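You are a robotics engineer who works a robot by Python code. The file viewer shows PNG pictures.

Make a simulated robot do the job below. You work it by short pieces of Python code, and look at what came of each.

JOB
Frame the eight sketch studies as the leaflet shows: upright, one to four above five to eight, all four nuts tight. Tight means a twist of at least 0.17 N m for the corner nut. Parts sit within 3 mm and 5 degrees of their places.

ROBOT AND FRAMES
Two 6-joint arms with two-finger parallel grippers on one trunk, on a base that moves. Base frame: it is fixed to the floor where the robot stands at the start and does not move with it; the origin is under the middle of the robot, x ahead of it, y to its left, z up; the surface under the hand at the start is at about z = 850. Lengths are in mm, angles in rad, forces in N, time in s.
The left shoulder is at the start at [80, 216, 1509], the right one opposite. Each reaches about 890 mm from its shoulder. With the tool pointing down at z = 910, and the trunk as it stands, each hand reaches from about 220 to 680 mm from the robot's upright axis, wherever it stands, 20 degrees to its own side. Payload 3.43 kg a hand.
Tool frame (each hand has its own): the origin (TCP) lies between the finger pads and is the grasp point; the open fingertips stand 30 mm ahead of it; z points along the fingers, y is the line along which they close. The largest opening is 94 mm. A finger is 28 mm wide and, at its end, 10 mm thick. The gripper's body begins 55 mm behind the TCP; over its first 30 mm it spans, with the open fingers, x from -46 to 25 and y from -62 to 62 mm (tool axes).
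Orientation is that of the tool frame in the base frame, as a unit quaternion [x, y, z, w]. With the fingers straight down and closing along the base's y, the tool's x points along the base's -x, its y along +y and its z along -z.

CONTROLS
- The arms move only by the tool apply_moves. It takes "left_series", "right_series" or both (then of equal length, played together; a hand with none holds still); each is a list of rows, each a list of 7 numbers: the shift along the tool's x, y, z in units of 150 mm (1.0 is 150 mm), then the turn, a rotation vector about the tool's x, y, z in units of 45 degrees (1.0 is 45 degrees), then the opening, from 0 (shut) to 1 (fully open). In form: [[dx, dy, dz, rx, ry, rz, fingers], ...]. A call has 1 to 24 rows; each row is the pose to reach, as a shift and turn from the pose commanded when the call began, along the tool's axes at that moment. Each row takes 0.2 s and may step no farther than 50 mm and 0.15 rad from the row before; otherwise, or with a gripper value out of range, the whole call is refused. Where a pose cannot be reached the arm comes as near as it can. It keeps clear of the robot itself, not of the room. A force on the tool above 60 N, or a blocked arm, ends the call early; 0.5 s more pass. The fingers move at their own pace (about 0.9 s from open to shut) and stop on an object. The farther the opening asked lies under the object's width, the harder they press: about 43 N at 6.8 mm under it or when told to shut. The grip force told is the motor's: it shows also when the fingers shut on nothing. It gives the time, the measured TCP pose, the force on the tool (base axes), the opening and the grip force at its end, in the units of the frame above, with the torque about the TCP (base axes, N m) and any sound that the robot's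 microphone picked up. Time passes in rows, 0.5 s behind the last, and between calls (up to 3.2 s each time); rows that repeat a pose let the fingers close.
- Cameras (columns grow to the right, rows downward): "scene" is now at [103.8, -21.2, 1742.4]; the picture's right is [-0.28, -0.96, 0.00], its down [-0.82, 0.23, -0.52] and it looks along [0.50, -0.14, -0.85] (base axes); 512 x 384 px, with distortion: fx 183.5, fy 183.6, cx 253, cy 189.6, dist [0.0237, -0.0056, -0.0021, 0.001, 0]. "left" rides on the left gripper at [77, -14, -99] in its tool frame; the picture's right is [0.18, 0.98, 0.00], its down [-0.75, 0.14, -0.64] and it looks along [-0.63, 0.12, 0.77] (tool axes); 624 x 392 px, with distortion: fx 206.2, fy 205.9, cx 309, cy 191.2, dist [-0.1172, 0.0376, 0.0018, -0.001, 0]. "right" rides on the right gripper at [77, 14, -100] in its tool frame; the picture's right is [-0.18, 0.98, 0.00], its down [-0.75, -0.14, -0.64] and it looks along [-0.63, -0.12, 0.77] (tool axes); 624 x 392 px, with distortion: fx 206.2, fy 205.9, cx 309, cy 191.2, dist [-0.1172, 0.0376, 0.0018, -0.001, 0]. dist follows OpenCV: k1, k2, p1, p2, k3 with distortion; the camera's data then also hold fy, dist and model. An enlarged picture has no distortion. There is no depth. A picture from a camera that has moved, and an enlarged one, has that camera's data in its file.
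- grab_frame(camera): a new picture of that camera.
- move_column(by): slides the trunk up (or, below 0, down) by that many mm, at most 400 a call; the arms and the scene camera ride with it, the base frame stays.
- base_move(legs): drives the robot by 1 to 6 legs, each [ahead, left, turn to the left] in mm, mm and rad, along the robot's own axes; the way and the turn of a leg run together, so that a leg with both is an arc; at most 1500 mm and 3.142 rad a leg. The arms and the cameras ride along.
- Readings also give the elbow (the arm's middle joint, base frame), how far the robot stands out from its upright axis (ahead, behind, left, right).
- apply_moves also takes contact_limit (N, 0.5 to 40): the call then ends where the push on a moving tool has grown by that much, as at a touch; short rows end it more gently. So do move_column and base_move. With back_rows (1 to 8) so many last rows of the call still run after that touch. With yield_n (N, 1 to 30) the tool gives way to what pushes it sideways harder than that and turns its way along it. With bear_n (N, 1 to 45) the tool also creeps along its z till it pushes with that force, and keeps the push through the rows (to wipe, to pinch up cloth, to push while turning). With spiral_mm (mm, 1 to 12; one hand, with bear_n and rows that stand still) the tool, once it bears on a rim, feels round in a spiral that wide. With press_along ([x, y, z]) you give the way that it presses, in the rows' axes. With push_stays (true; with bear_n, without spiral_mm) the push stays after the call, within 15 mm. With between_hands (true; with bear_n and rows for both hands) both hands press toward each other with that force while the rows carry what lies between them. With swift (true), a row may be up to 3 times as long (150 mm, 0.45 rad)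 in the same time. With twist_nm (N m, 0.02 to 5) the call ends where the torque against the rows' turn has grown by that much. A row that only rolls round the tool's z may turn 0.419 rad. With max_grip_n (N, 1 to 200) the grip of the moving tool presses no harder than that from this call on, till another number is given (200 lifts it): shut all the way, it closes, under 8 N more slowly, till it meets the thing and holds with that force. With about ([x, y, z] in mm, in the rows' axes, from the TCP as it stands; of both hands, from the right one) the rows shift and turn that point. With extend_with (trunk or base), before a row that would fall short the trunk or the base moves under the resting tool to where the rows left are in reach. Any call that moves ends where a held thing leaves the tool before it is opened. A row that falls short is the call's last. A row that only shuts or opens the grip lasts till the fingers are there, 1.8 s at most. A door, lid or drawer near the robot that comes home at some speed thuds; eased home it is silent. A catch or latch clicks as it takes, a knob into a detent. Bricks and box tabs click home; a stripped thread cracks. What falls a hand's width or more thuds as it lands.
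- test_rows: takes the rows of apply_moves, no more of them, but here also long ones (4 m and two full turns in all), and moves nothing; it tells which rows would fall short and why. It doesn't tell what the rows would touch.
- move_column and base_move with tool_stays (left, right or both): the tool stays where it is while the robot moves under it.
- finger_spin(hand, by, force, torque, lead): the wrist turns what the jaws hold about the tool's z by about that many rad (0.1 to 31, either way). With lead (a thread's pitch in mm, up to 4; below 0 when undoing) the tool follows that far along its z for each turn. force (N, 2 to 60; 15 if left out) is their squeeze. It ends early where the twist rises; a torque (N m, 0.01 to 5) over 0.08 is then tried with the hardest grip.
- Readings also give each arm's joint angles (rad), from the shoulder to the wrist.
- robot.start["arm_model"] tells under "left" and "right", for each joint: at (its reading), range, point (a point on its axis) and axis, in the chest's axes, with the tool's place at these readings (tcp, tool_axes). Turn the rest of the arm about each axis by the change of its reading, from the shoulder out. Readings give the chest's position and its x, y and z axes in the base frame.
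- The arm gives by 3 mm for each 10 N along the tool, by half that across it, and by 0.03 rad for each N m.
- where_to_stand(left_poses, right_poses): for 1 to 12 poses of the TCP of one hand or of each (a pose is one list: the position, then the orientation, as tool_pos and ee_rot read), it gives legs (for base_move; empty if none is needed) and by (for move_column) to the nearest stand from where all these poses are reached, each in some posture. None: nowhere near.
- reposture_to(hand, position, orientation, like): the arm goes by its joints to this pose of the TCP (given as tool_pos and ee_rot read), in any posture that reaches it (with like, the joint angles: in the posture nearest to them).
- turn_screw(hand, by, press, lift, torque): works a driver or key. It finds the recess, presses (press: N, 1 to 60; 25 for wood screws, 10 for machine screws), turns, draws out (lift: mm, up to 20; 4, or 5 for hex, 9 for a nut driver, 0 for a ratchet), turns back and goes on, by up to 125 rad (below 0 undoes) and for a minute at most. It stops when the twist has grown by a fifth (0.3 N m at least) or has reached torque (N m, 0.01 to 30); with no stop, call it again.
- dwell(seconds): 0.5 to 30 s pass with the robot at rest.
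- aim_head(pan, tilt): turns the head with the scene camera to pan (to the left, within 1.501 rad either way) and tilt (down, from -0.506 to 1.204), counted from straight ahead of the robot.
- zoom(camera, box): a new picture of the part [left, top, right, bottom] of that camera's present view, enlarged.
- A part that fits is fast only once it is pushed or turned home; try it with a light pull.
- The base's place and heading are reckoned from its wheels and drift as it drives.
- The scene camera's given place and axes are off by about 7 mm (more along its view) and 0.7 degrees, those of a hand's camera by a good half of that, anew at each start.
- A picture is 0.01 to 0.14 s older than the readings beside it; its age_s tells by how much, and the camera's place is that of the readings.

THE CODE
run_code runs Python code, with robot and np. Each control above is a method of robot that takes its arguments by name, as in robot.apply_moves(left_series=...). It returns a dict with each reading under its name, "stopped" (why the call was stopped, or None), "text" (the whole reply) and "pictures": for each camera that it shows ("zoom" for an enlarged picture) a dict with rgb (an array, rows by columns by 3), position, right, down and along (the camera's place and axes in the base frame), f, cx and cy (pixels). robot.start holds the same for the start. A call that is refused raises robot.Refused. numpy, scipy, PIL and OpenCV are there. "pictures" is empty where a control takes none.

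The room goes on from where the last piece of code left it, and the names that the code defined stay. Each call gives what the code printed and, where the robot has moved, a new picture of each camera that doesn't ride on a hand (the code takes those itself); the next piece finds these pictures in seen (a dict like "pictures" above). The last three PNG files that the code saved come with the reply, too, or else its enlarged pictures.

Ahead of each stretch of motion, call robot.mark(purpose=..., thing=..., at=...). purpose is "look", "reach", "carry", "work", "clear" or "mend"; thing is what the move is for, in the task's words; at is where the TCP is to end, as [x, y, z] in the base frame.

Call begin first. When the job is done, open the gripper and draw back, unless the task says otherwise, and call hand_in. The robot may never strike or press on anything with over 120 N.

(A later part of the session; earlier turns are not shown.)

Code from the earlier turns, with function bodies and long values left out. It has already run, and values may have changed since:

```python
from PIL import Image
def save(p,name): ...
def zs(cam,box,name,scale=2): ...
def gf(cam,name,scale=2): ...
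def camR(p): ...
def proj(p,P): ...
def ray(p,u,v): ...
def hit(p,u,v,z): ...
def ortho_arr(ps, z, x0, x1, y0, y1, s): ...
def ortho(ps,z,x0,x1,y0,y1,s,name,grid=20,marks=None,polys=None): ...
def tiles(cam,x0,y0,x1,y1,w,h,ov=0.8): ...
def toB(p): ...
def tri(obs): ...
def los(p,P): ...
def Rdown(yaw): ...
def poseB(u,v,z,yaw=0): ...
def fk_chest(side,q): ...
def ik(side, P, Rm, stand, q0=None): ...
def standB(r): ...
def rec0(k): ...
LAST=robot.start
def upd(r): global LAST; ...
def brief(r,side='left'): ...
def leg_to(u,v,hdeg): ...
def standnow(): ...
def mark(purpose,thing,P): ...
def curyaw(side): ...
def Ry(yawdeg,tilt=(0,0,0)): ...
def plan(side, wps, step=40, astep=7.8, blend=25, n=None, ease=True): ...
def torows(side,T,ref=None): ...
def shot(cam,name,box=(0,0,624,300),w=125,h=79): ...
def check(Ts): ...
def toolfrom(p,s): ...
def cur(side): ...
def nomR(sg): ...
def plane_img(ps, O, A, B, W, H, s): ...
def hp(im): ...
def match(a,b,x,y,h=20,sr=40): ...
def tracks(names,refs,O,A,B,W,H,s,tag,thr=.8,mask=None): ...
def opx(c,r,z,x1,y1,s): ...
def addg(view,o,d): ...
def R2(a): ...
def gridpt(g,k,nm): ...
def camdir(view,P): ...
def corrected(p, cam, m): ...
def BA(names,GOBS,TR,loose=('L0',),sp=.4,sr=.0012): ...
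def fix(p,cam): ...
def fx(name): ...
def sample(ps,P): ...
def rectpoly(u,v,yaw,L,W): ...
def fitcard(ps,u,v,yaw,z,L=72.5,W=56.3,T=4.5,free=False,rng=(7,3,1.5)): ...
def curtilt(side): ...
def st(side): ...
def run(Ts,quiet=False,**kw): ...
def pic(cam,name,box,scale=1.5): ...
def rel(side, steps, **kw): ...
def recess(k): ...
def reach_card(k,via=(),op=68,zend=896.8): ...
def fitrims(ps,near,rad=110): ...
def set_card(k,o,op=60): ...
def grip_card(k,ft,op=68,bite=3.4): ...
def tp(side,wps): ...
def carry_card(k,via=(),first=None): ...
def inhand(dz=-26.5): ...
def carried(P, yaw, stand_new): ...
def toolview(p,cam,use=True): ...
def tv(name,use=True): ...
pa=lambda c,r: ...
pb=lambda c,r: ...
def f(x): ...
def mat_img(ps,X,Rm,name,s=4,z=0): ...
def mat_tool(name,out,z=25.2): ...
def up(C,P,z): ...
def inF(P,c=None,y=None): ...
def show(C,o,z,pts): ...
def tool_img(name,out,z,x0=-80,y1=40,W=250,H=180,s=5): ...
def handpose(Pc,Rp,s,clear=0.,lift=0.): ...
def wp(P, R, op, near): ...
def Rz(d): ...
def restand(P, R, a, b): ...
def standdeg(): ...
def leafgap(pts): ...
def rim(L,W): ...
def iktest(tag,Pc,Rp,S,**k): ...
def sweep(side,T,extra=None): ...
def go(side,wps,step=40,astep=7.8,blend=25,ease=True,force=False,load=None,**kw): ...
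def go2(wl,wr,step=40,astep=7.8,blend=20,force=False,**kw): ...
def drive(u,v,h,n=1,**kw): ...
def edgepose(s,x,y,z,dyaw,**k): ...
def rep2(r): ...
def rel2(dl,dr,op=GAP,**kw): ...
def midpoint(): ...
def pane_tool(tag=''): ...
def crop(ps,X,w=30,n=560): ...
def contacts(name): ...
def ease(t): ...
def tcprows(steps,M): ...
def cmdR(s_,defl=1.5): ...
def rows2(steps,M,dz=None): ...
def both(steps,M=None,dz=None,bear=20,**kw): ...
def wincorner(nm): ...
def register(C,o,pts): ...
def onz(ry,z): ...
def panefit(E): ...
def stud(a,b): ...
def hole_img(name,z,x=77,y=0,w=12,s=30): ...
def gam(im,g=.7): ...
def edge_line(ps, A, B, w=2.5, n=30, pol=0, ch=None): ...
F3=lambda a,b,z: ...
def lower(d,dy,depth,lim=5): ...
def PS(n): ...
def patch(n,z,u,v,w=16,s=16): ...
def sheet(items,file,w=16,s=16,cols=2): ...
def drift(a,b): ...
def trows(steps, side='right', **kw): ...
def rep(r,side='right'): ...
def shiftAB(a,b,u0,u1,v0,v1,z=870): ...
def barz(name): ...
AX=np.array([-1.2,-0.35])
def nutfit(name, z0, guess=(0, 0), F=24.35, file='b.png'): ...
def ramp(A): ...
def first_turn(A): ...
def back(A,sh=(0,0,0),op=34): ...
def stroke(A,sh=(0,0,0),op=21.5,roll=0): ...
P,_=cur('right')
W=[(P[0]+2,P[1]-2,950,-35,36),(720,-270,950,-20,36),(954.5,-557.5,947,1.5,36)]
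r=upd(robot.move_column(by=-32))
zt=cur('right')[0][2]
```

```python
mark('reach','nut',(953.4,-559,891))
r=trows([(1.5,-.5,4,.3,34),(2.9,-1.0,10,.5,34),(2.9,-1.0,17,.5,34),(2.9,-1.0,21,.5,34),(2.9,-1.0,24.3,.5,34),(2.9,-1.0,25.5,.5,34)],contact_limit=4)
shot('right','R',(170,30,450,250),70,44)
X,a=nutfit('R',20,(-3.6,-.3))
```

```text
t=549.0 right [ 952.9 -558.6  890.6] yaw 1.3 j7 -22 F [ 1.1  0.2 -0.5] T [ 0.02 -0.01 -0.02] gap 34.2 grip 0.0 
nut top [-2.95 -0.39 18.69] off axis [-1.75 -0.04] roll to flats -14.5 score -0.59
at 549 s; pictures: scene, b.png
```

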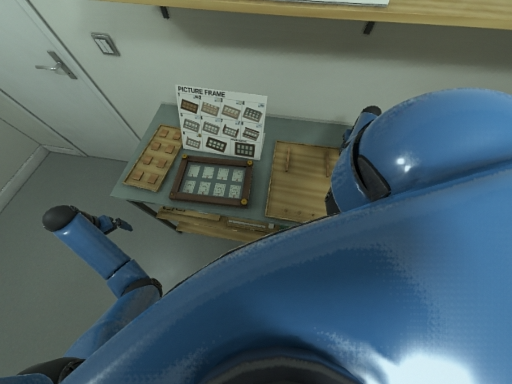

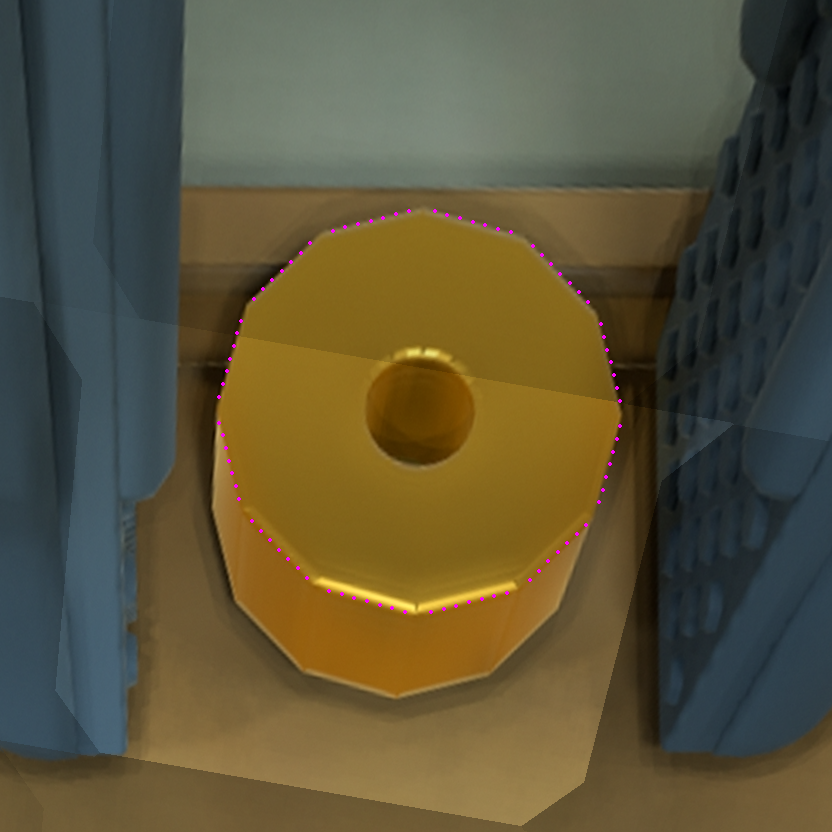

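```python
r=trows([(0,0,0,0,29)]+[(0,0,0,0,0)]*3)
assert 22.5<r['right_finger_gap']<25
P,_=cur('right')
W=[(P[0]-1,P[1],932,1.3,0),(780,-230,948,60,0),(690,40,952,120,0),(543.8+1.7,229.8,956,180,0)]
T=plan('right',W,45,8.4,40); print(len(T),check({'right':T}),sweep('right',T))
mark('carry','nut',(545.5,229.8,956))
r=go('right',W,step=45,astep=8.4,blend=40); rep(r)
shot('right','R',(170,30,450,250),70,44)
zt=cur('right')[0][2]
Image.fromarray(hole_img('R',zt-899,x=0,y=0,w=30,s=16)).save('a.png')
Image.fromarray(hole_img('R',zt-888.5,x=0,y=0,w=30,s=16)).save('c.png')
X,a=nutfit('R',19,(-3,-.3))
```

```text
t=550.8 right [ 952.8 -558.5  890.9] yaw 1.3 j7 -22 F [-0.8  0.8  0.9] T [ 0.   -0.01  0.  ] gap 23.8 grip 42.7 
25 right hand would fall short: row 11 (row 11: joint 5 at its end (1 is at the shoulder); short by 20.0 mm and 0.07 rad; another posture of the arm reaches the last pose; with extend_with the robot looks for a place from which the rows are in reach) 63.56701935343391
Traceback (most recent call last):
  File "code159", line 7, in <module>
    r=go('right',W,step=45,astep=8.4,blend=40); rep(r)
  File "code69", line 11, in go
    if (t!='every row is in reach' or g<20) and not force: raise RuntimeError(t+' leaflet gap %.0f'%g)
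                                                           ^^^^^^^^^^^^^^^^^^^^^^^^^^^^^^^^^^^^^^^^^^^
RuntimeError: right hand would fall short: row 11 (row 11: joint 5 at its end (1 is at the shoulder); short by 20.0 mm and 0.07 rad; another posture of the arm reaches the last pose; with extend_with the robot looks for a place from which the rows are in reach) leaflet gap 64
at 551 s; pictures: scene
```

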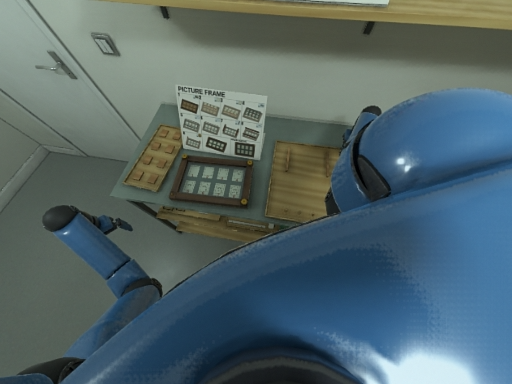

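```python
best=None
for a_,b_,za,zb in [((815,-250),(725,-10),940,947),((830,-260),(735,-20),938,945),((800,-250),(715,0),935,944)]:
    W=[(P[0]-1,P[1],930,1.3,0),(*a_,za,55,0),(*b_,zb,108,0),(543.8+1.7,229.8,956,175,0)]
    T=plan('right',W,46,8.45,40); t=check({'right':T}); g=sweep('right',T)
    dn=min(np.hypot(k[0]-775,k[1]+84) for k in T); kz=min(T,key=lambda k:np.hypot(k[0]-775,k[1]+84))[2]
    print(a_,len(T),t[:60],round(g),'FR nut',round(dn),round(kz))
```

```text
(815, -250) 24 every row is in reach 44 FR nut 21 945
(830, -260) 23 every row is in reach 35 FR nut 19 943
(800, -250) 24 every row is in reach 51 FR nut 30 941
at 551 s; pictures: scene
```

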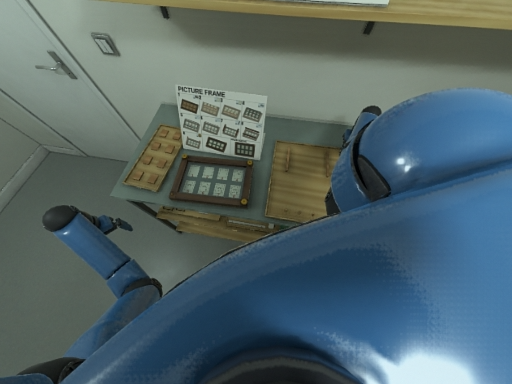

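```python
W=[(P[0]-1,P[1],930,1.3,0),(815,-250,941,55,0),(725,-10,949,108,0),(545.5,229.8,956,175,0)]
mark('carry','nut',(545.5,229.8,956))
r=go('right',W,step=46,astep=8.45,blend=40); rep(r)
shot('right','R',(170,30,450,250),70,44)
zt=cur('right')[0][2]
Image.fromarray(hole_img('R',zt-899,x=0,y=0,w=30,s=16)).save('a.png')
Image.fromarray(hole_img('R',zt-888.5,x=0,y=0,w=30,s=16)).save('c.png')
X,a=nutfit('R',19,(-3,-.3))
```

```text
t=556.1 right [548.2 230.4 955.6] yaw 174.8 tilt [ 0.4 -0. ] F [ 0.4  0.9 -0.1] gap 23.8 grip 43.2 
t=556.1 right [548.2 230.4 955.6] yaw 174.8 j7 -100 F [ 0.4  0.9 -0.1] T [ 0.04  0.01 -0.01] gap 23.8 grip 43.2 
nut top [-3.85 -0.24 21.03] off axis [-2.65  0.11] roll to flats -13.5 score -0.47
at 556 s; pictures: scene, a.png, c.png, b.png
```

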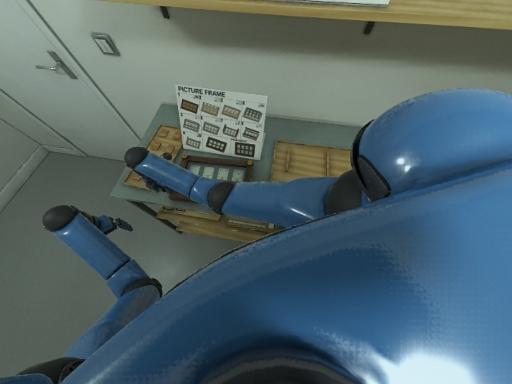

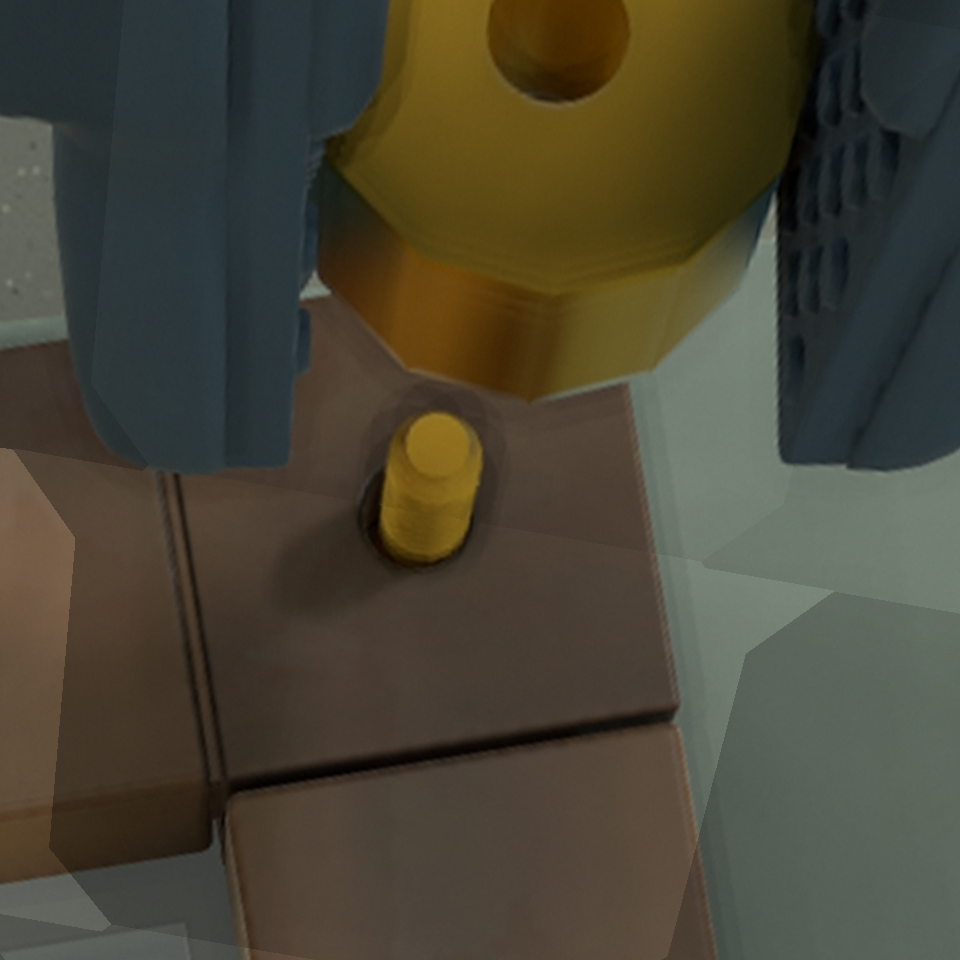

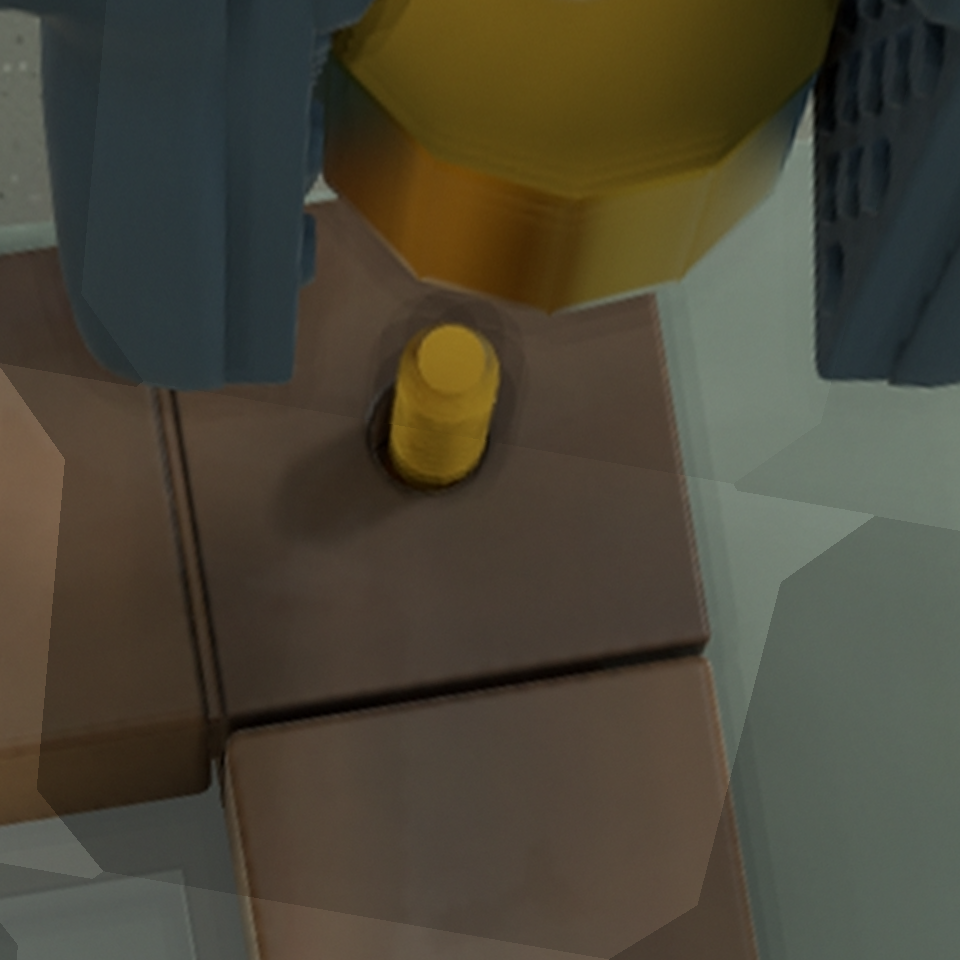

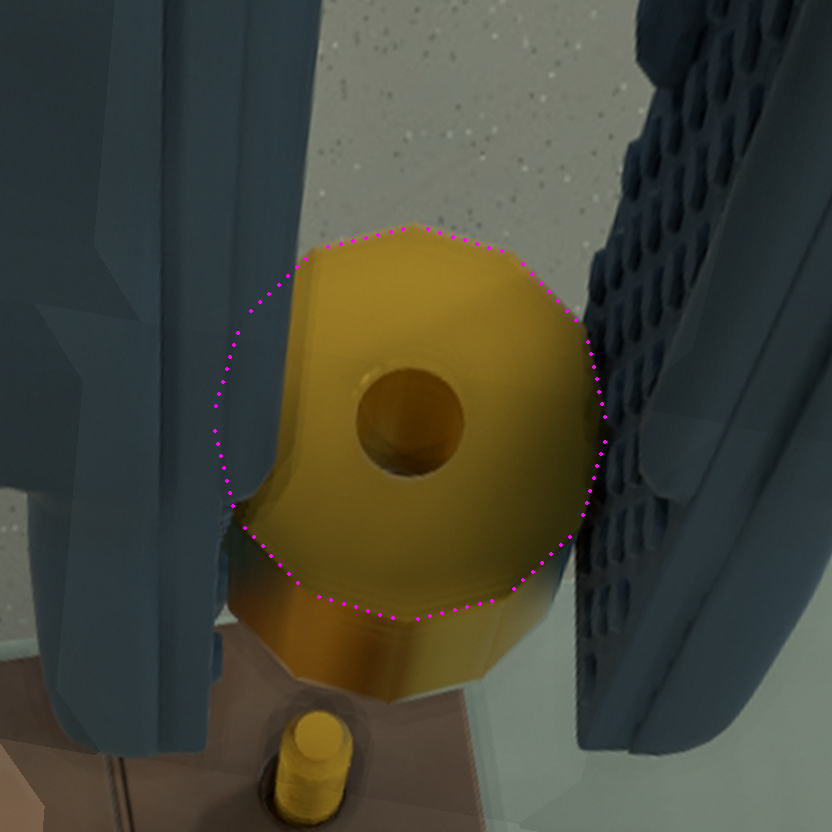

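```python
mark('carry','nut',(548,227.7,926))
r=trows([(.2,2.7,z,0,0) for z in (4,11,18,22,24.5,27,29,30.5,32)],contact_limit=4)
shot('right','R',(170,30,450,250),70,44)
Image.fromarray(hole_img('R',38.5,x=5,y=0,w=32,s=16)).save('c.png')
```

```text
t=558.7 right [546.6 228.1 925.8] yaw 174.6 j7 -100 F [-0.3  3.  -1.5] T [0.   0.02 0.02] gap 23.8 grip 43.5 ["stopped in row 9 (right hand): the force on the tool changed by as much as was asked; the commanded pose now lies on the row's line, as far along as the tool got"]
at 559 s; pictures: scene, c.png
```

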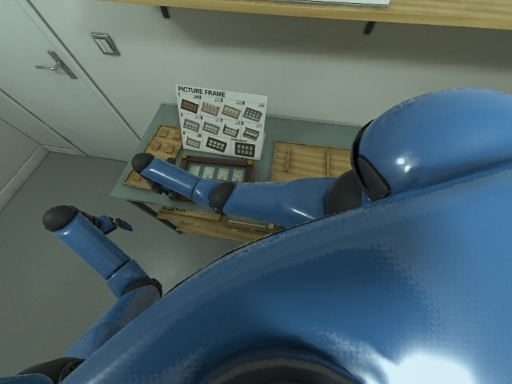

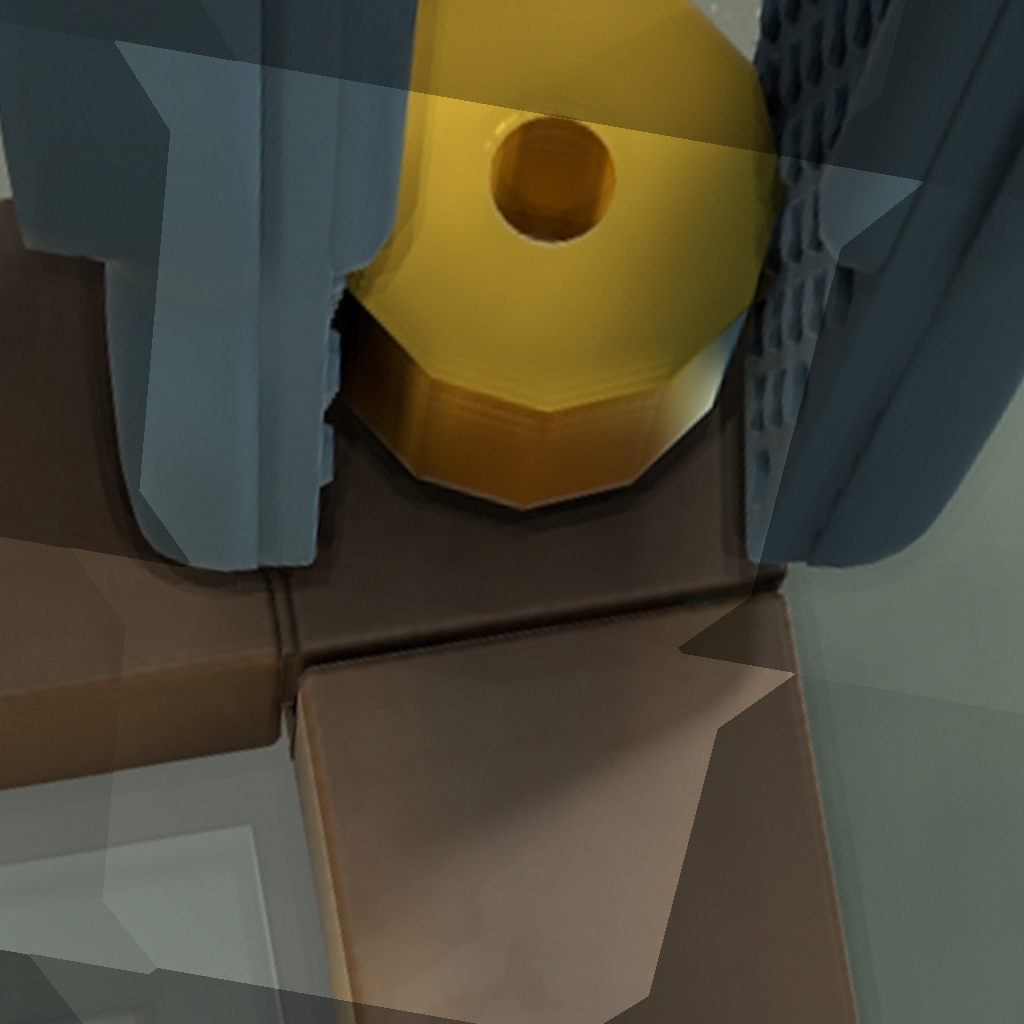

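```python
mark('work','nut',(545,229,923))
r=trows([(0,-.6,0,0,0)]+[(0,-.6,0,a,0) for a in ramp(258)],bear_n=4,twist_nm=0.1,about=[-1.8,0.2,32.])
assert not r['stopped']
r=back(314,(-1.8,.2,-3.0))
shot('right','R',(170,30,450,250),70,44)
X,a=nutfit('R',20,(-1.2,-.3))
```

```text
t=562.5 right [543.7 231.1 925.7] yaw -83.1 j7 158 F [-2.6  1.6  3.1] T [-0.04  0.01  0.05] gap 23.8 grip 42.9 
t=567.2 right [547.1 228.4 925.7] yaw 231.1 j7 -156 F [-0.2  0.  -0.2] T [-0.   -0.03 -0.07] gap 33.8 grip 0.1 
nut top [-1.13 -1.43 19.58] off axis [ 0.07 -1.08] roll to flats 0.6 score -0.60
at 567 s; pictures: scene, b.png
```

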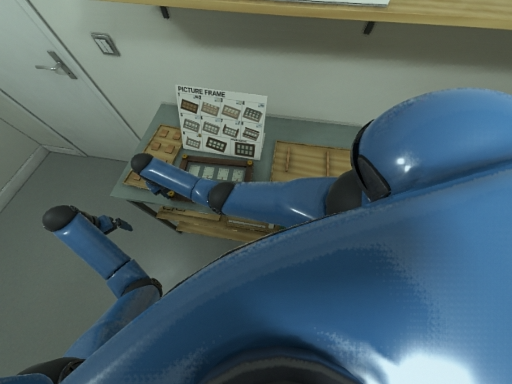

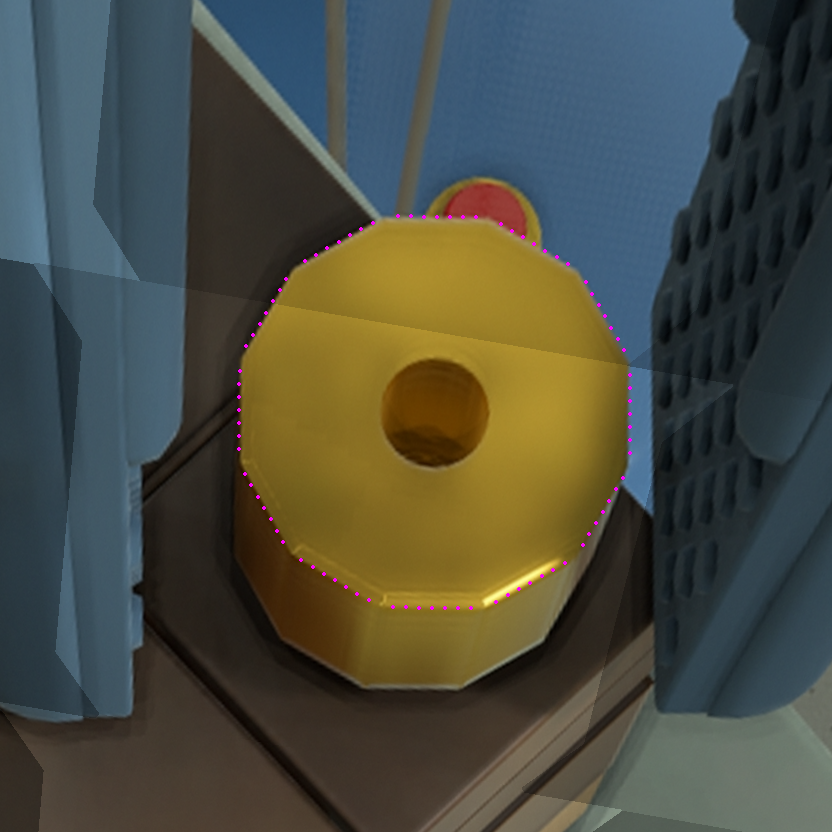

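```python
for i in range(3):
    r=stroke(300,(0,-1.25,-.6) if i==0 else (0,0,0))
    if r['stopped']: break
    r=back(300 if i<2 else 180)
else:
    shot('right','R',(170,30,450,250),70,44)
    X,a=nutfit('R',20,(-1.2,-.3),file='a.png')
    if np.abs(X[:2]-AX).max()<1.3 and 18.5<X[2]<23:
        r=upd(robot.finger_spin(hand='right',by=10,force=15,torque=0.25,lead=1.0)); rep(r)
shot('right','R',(170,30,450,250),70,44)
X,a=nutfit('R',20,(-1.2,-.3))
```

```text
t=571.6 right [545.6 229.8 926.1] yaw -69.3 j7 144 F [-1.4 -1.5 -1.1] T [-0.01 -0.03  0.02] gap 23.7 grip 12.5 
t=575.6 right [546.9 230.2 926.5] yaw 231.0 j7 -156 F [-0.6 -1.  -0.4] T [-0.03 -0.01 -0.01] gap 33.8 grip 0.0 
t=579.9 right [546.6 229.6 923.8] yaw -69.4 j7 144 F [0.4 1.3 0.4] T [0.04 0.01 0.06] gap 23.6 grip 12.3 
t=584.1 right [544.8 228.9 924.9] yaw 231.0 j7 -156 F [0.2 0.1 0.1] T [0.01 0.05 0.02] gap 33.8 grip 0.0 
t=588.3 right [544.9 229.4 924.2] yaw -69.1 j7 144 F [-2.   1.5  0.2] T [0.03 0.13 0.03] gap 23.9 grip 12.9 
t=591.6 right [544.6 228.5 924.3] yaw 111.2 j7 -36 F [ 0.9  1.3 -0.6] T [0.01 0.   0.  ] gap 33.9 grip 0.0 
nut top [-1.5   0.55 21.23] off axis [-0.3  0.9] roll to flats 0.0 score -0.60
t=628.0 right [545.5 230.3 923.7] yaw -12.1 j7 87 F [-0.7  0.   0.3] T [-0.02 -0.02  0.02] gap 37.0 grip 0.0 ['fingers rolled: 5.114', 'strokes: 5', 'stopped: the twist at the wrist rose to the torque asked for']
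nut top [-0.97 -0.42 20.89] off axis [ 0.23 -0.07] roll to flats -1.9 score -0.60
at 628 s; pictures: scene, a.png, b.png
```

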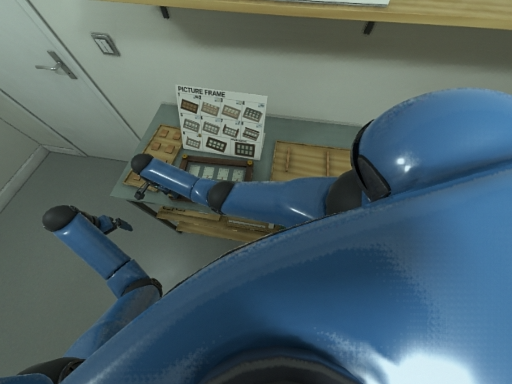

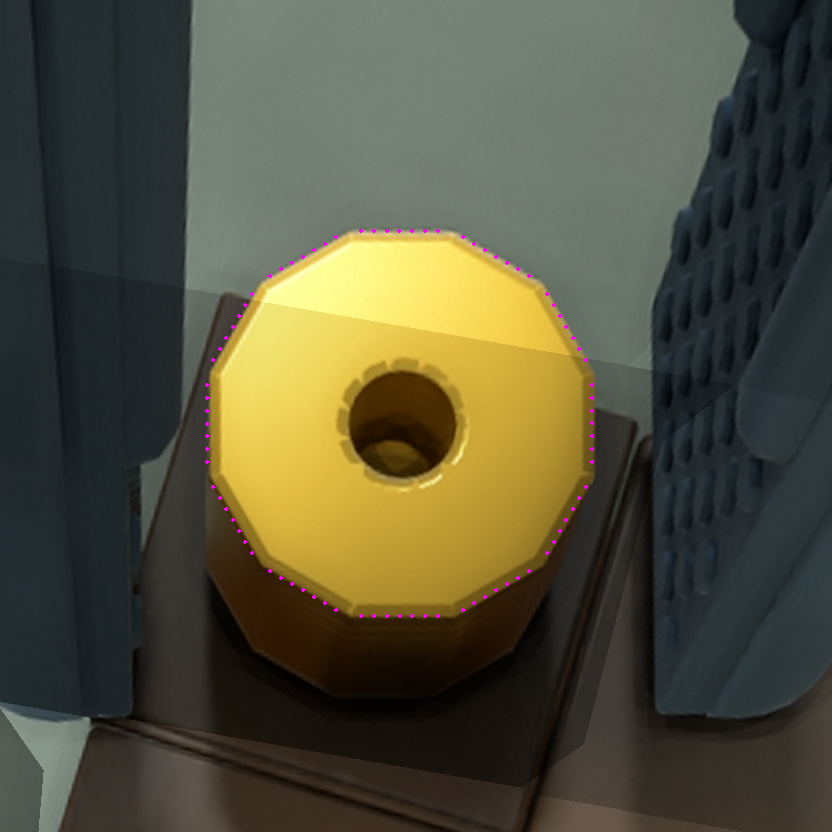

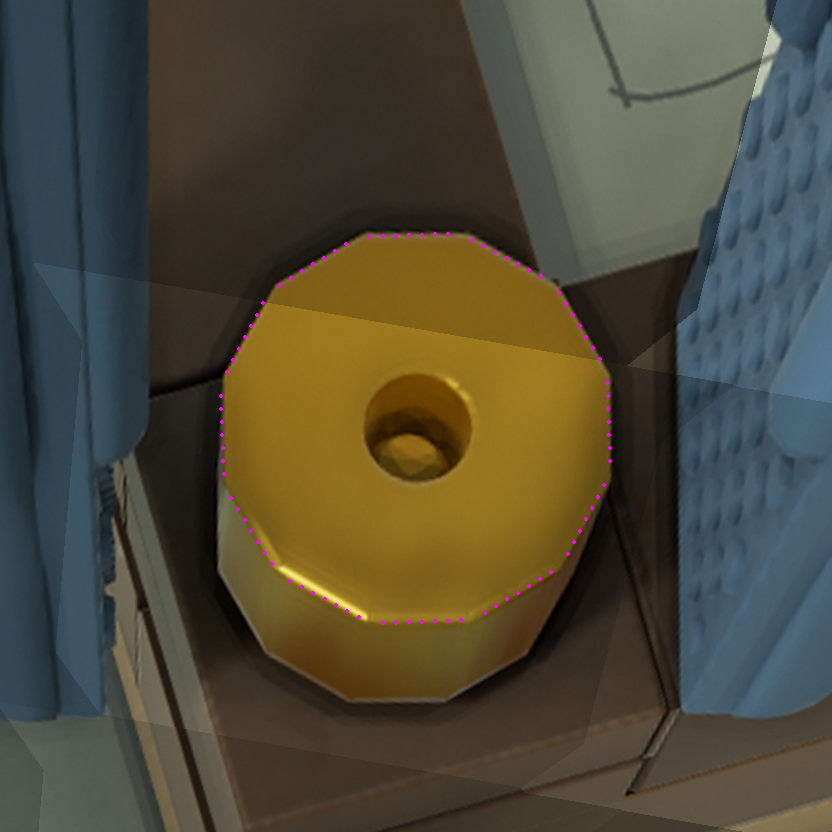

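```python
P,_=cur('right')
W=[(P[0],P[1],956,-12,45),(715,-20,950,-15,80),(815,-250,944,-20,94),(835,-380,944,-25,94)]
T=plan('right',W,45,8.3,40); print(len(T),check({'right':T}),sweep('right',T))
mark('clear','nut',(835,-380,944))
r=go('right',W,step=45,astep=8.3,blend=40)
shot('scene','S1',(110,85,345,230),60,45)
ortho(PS('S1'),870,500,860,-160,320,2.5,'a.png',grid=0)
zs('scene',(100,70,350,257),'b.png')
gf('left','l.png')
```

```text
17 every row is in reach 51.249362138603914
t=632.0 right [ 834.4 -382.6  943. ] yaw -25.0 tilt [ 0.1 -0.1] F [ 0.3 -0.6  0.2] gap 93.0 grip 0.1
at 632 s; pictures: scene, a.png, b.png, l.png
```

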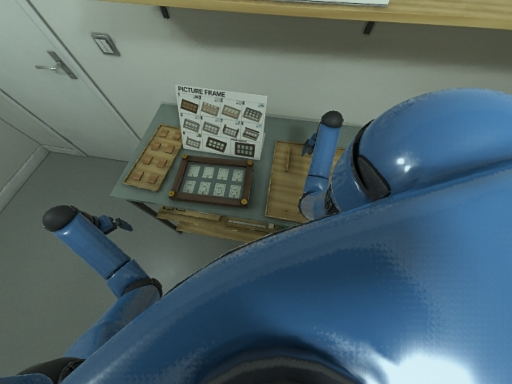

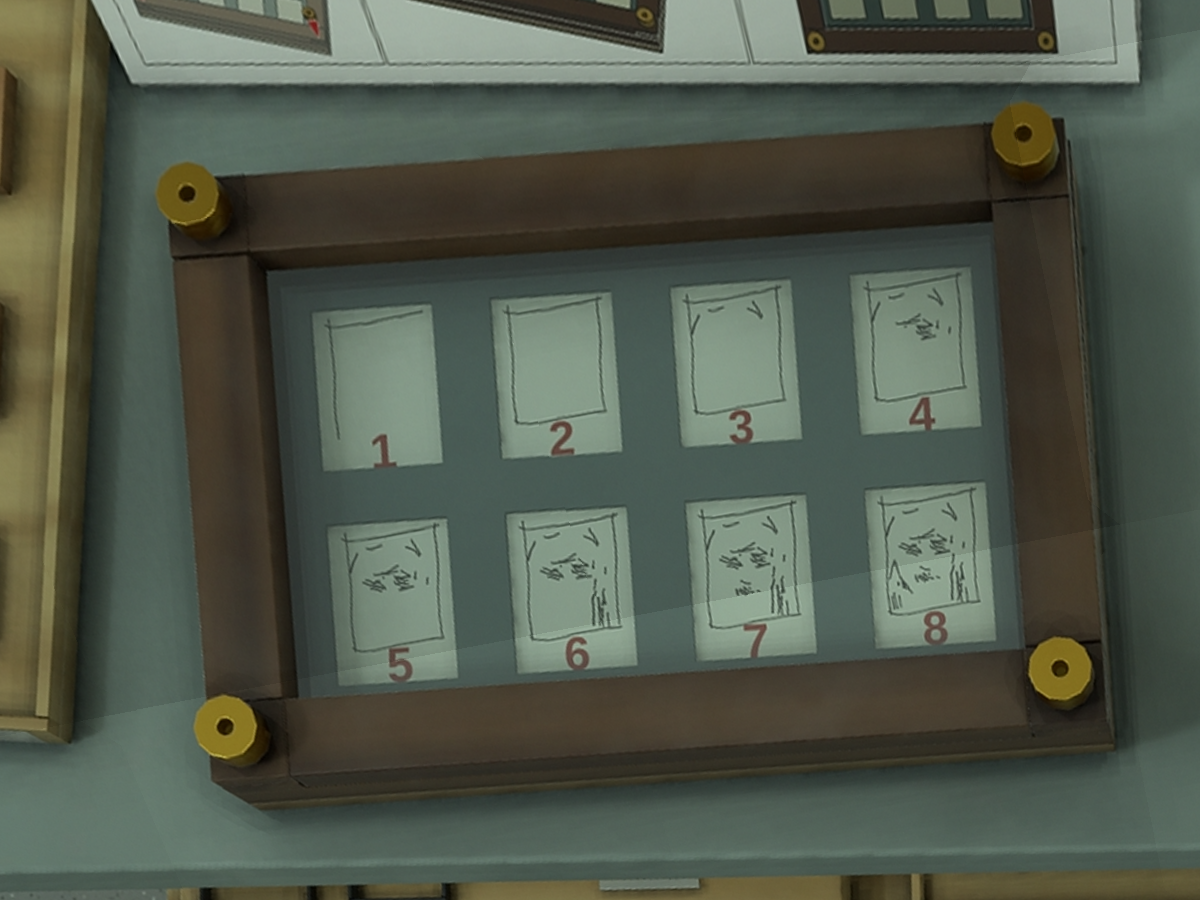

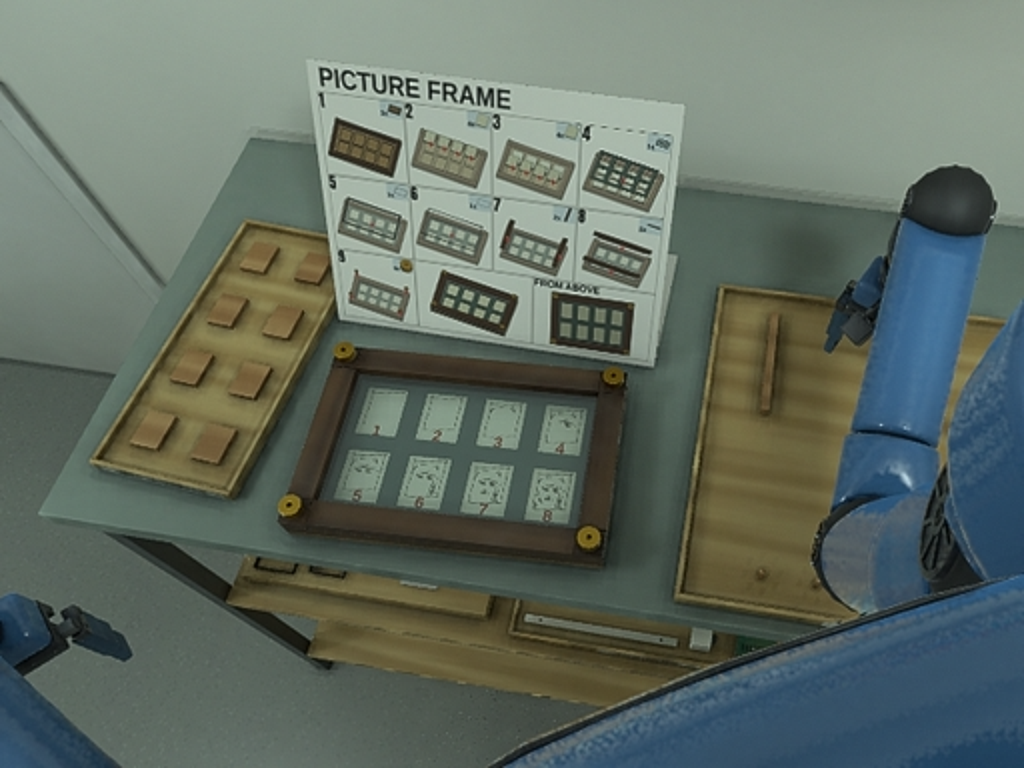

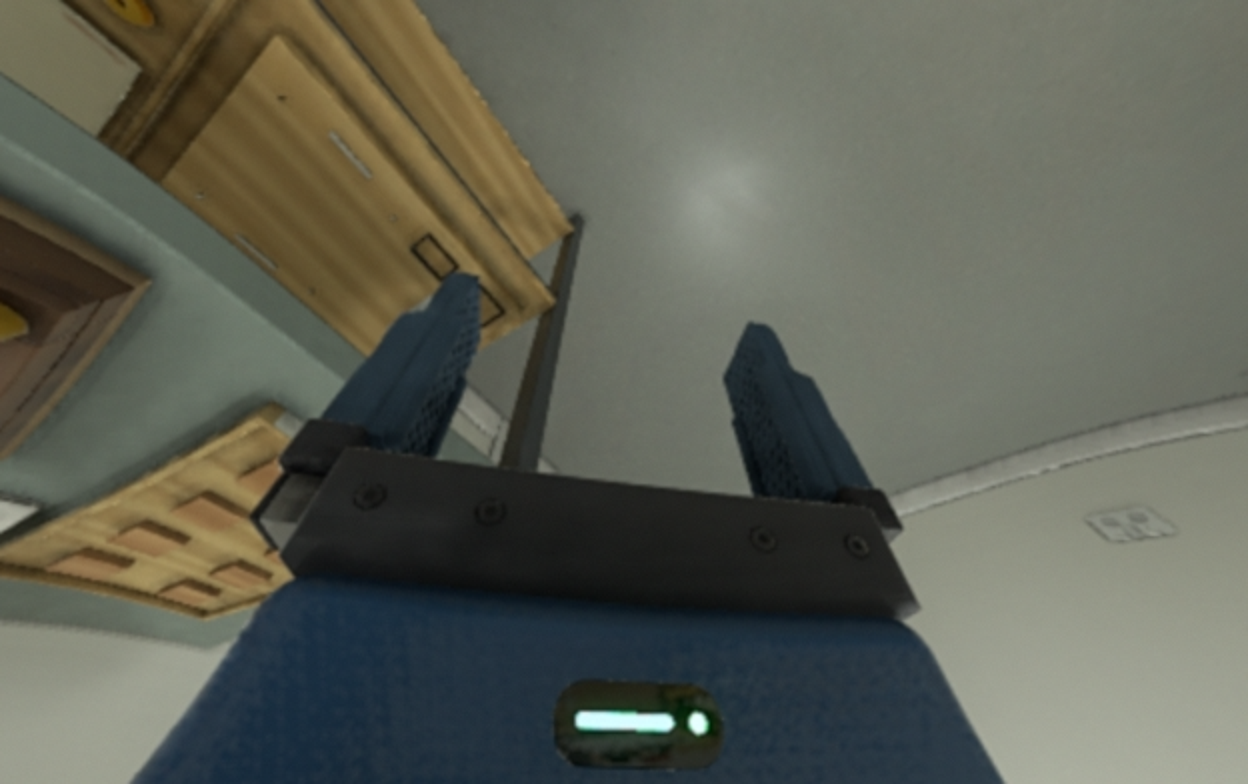

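```python
shot('left','L',(0,80,160,260),50,32); shot('right','R',(400,100,624,392),50,32)
ims=[crop(fx('L'),np.array([545,229.5,892.]),w=30,n=560),crop(fx('R'),np.array([774.5,-84.5,892.]),w=30,n=560)]
Image.fromarray(np.hstack(ims).astype(np.uint8)).save('a.png')
gf('right','r.png')
```

```text
code73:5: RuntimeWarning: invalid value encountered in divide
  return np.clip((im-lo)/(hi-lo),0,1)**.8*255
code166:3: RuntimeWarning: invalid value encountered in cast
  Image.fromarray(np.hstack(ims).astype(np.uint8)).save('a.png')
at 632 s; pictures: a.png, r.png
```

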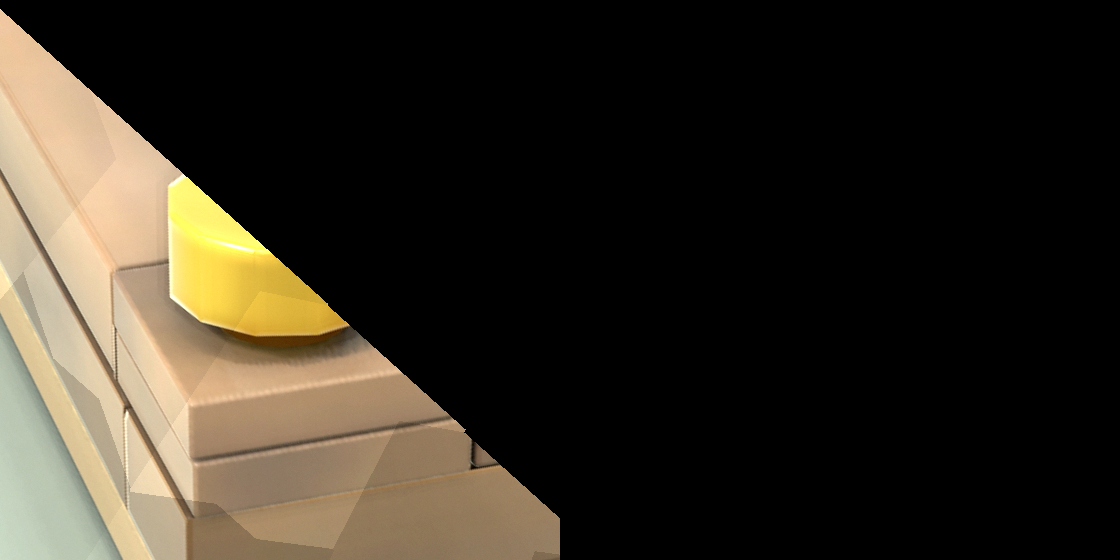

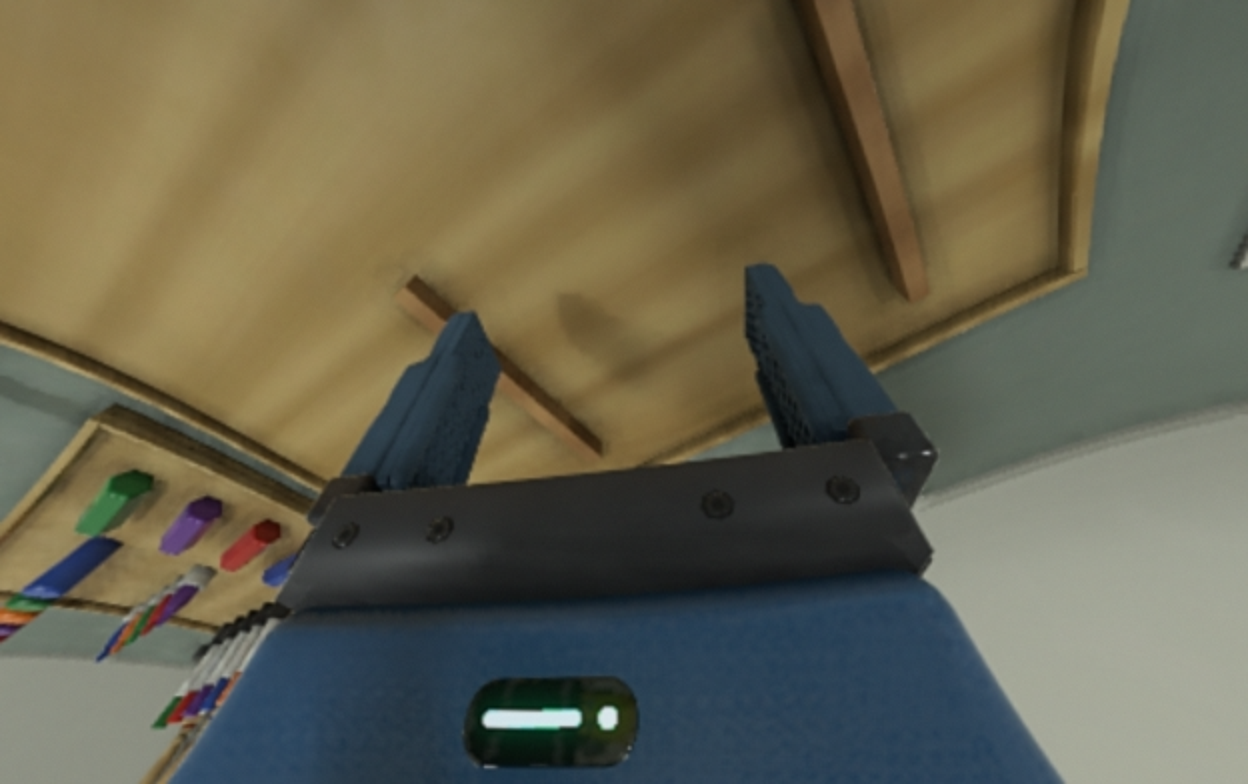

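Request:
hand_in()

```text
Handed in.
```

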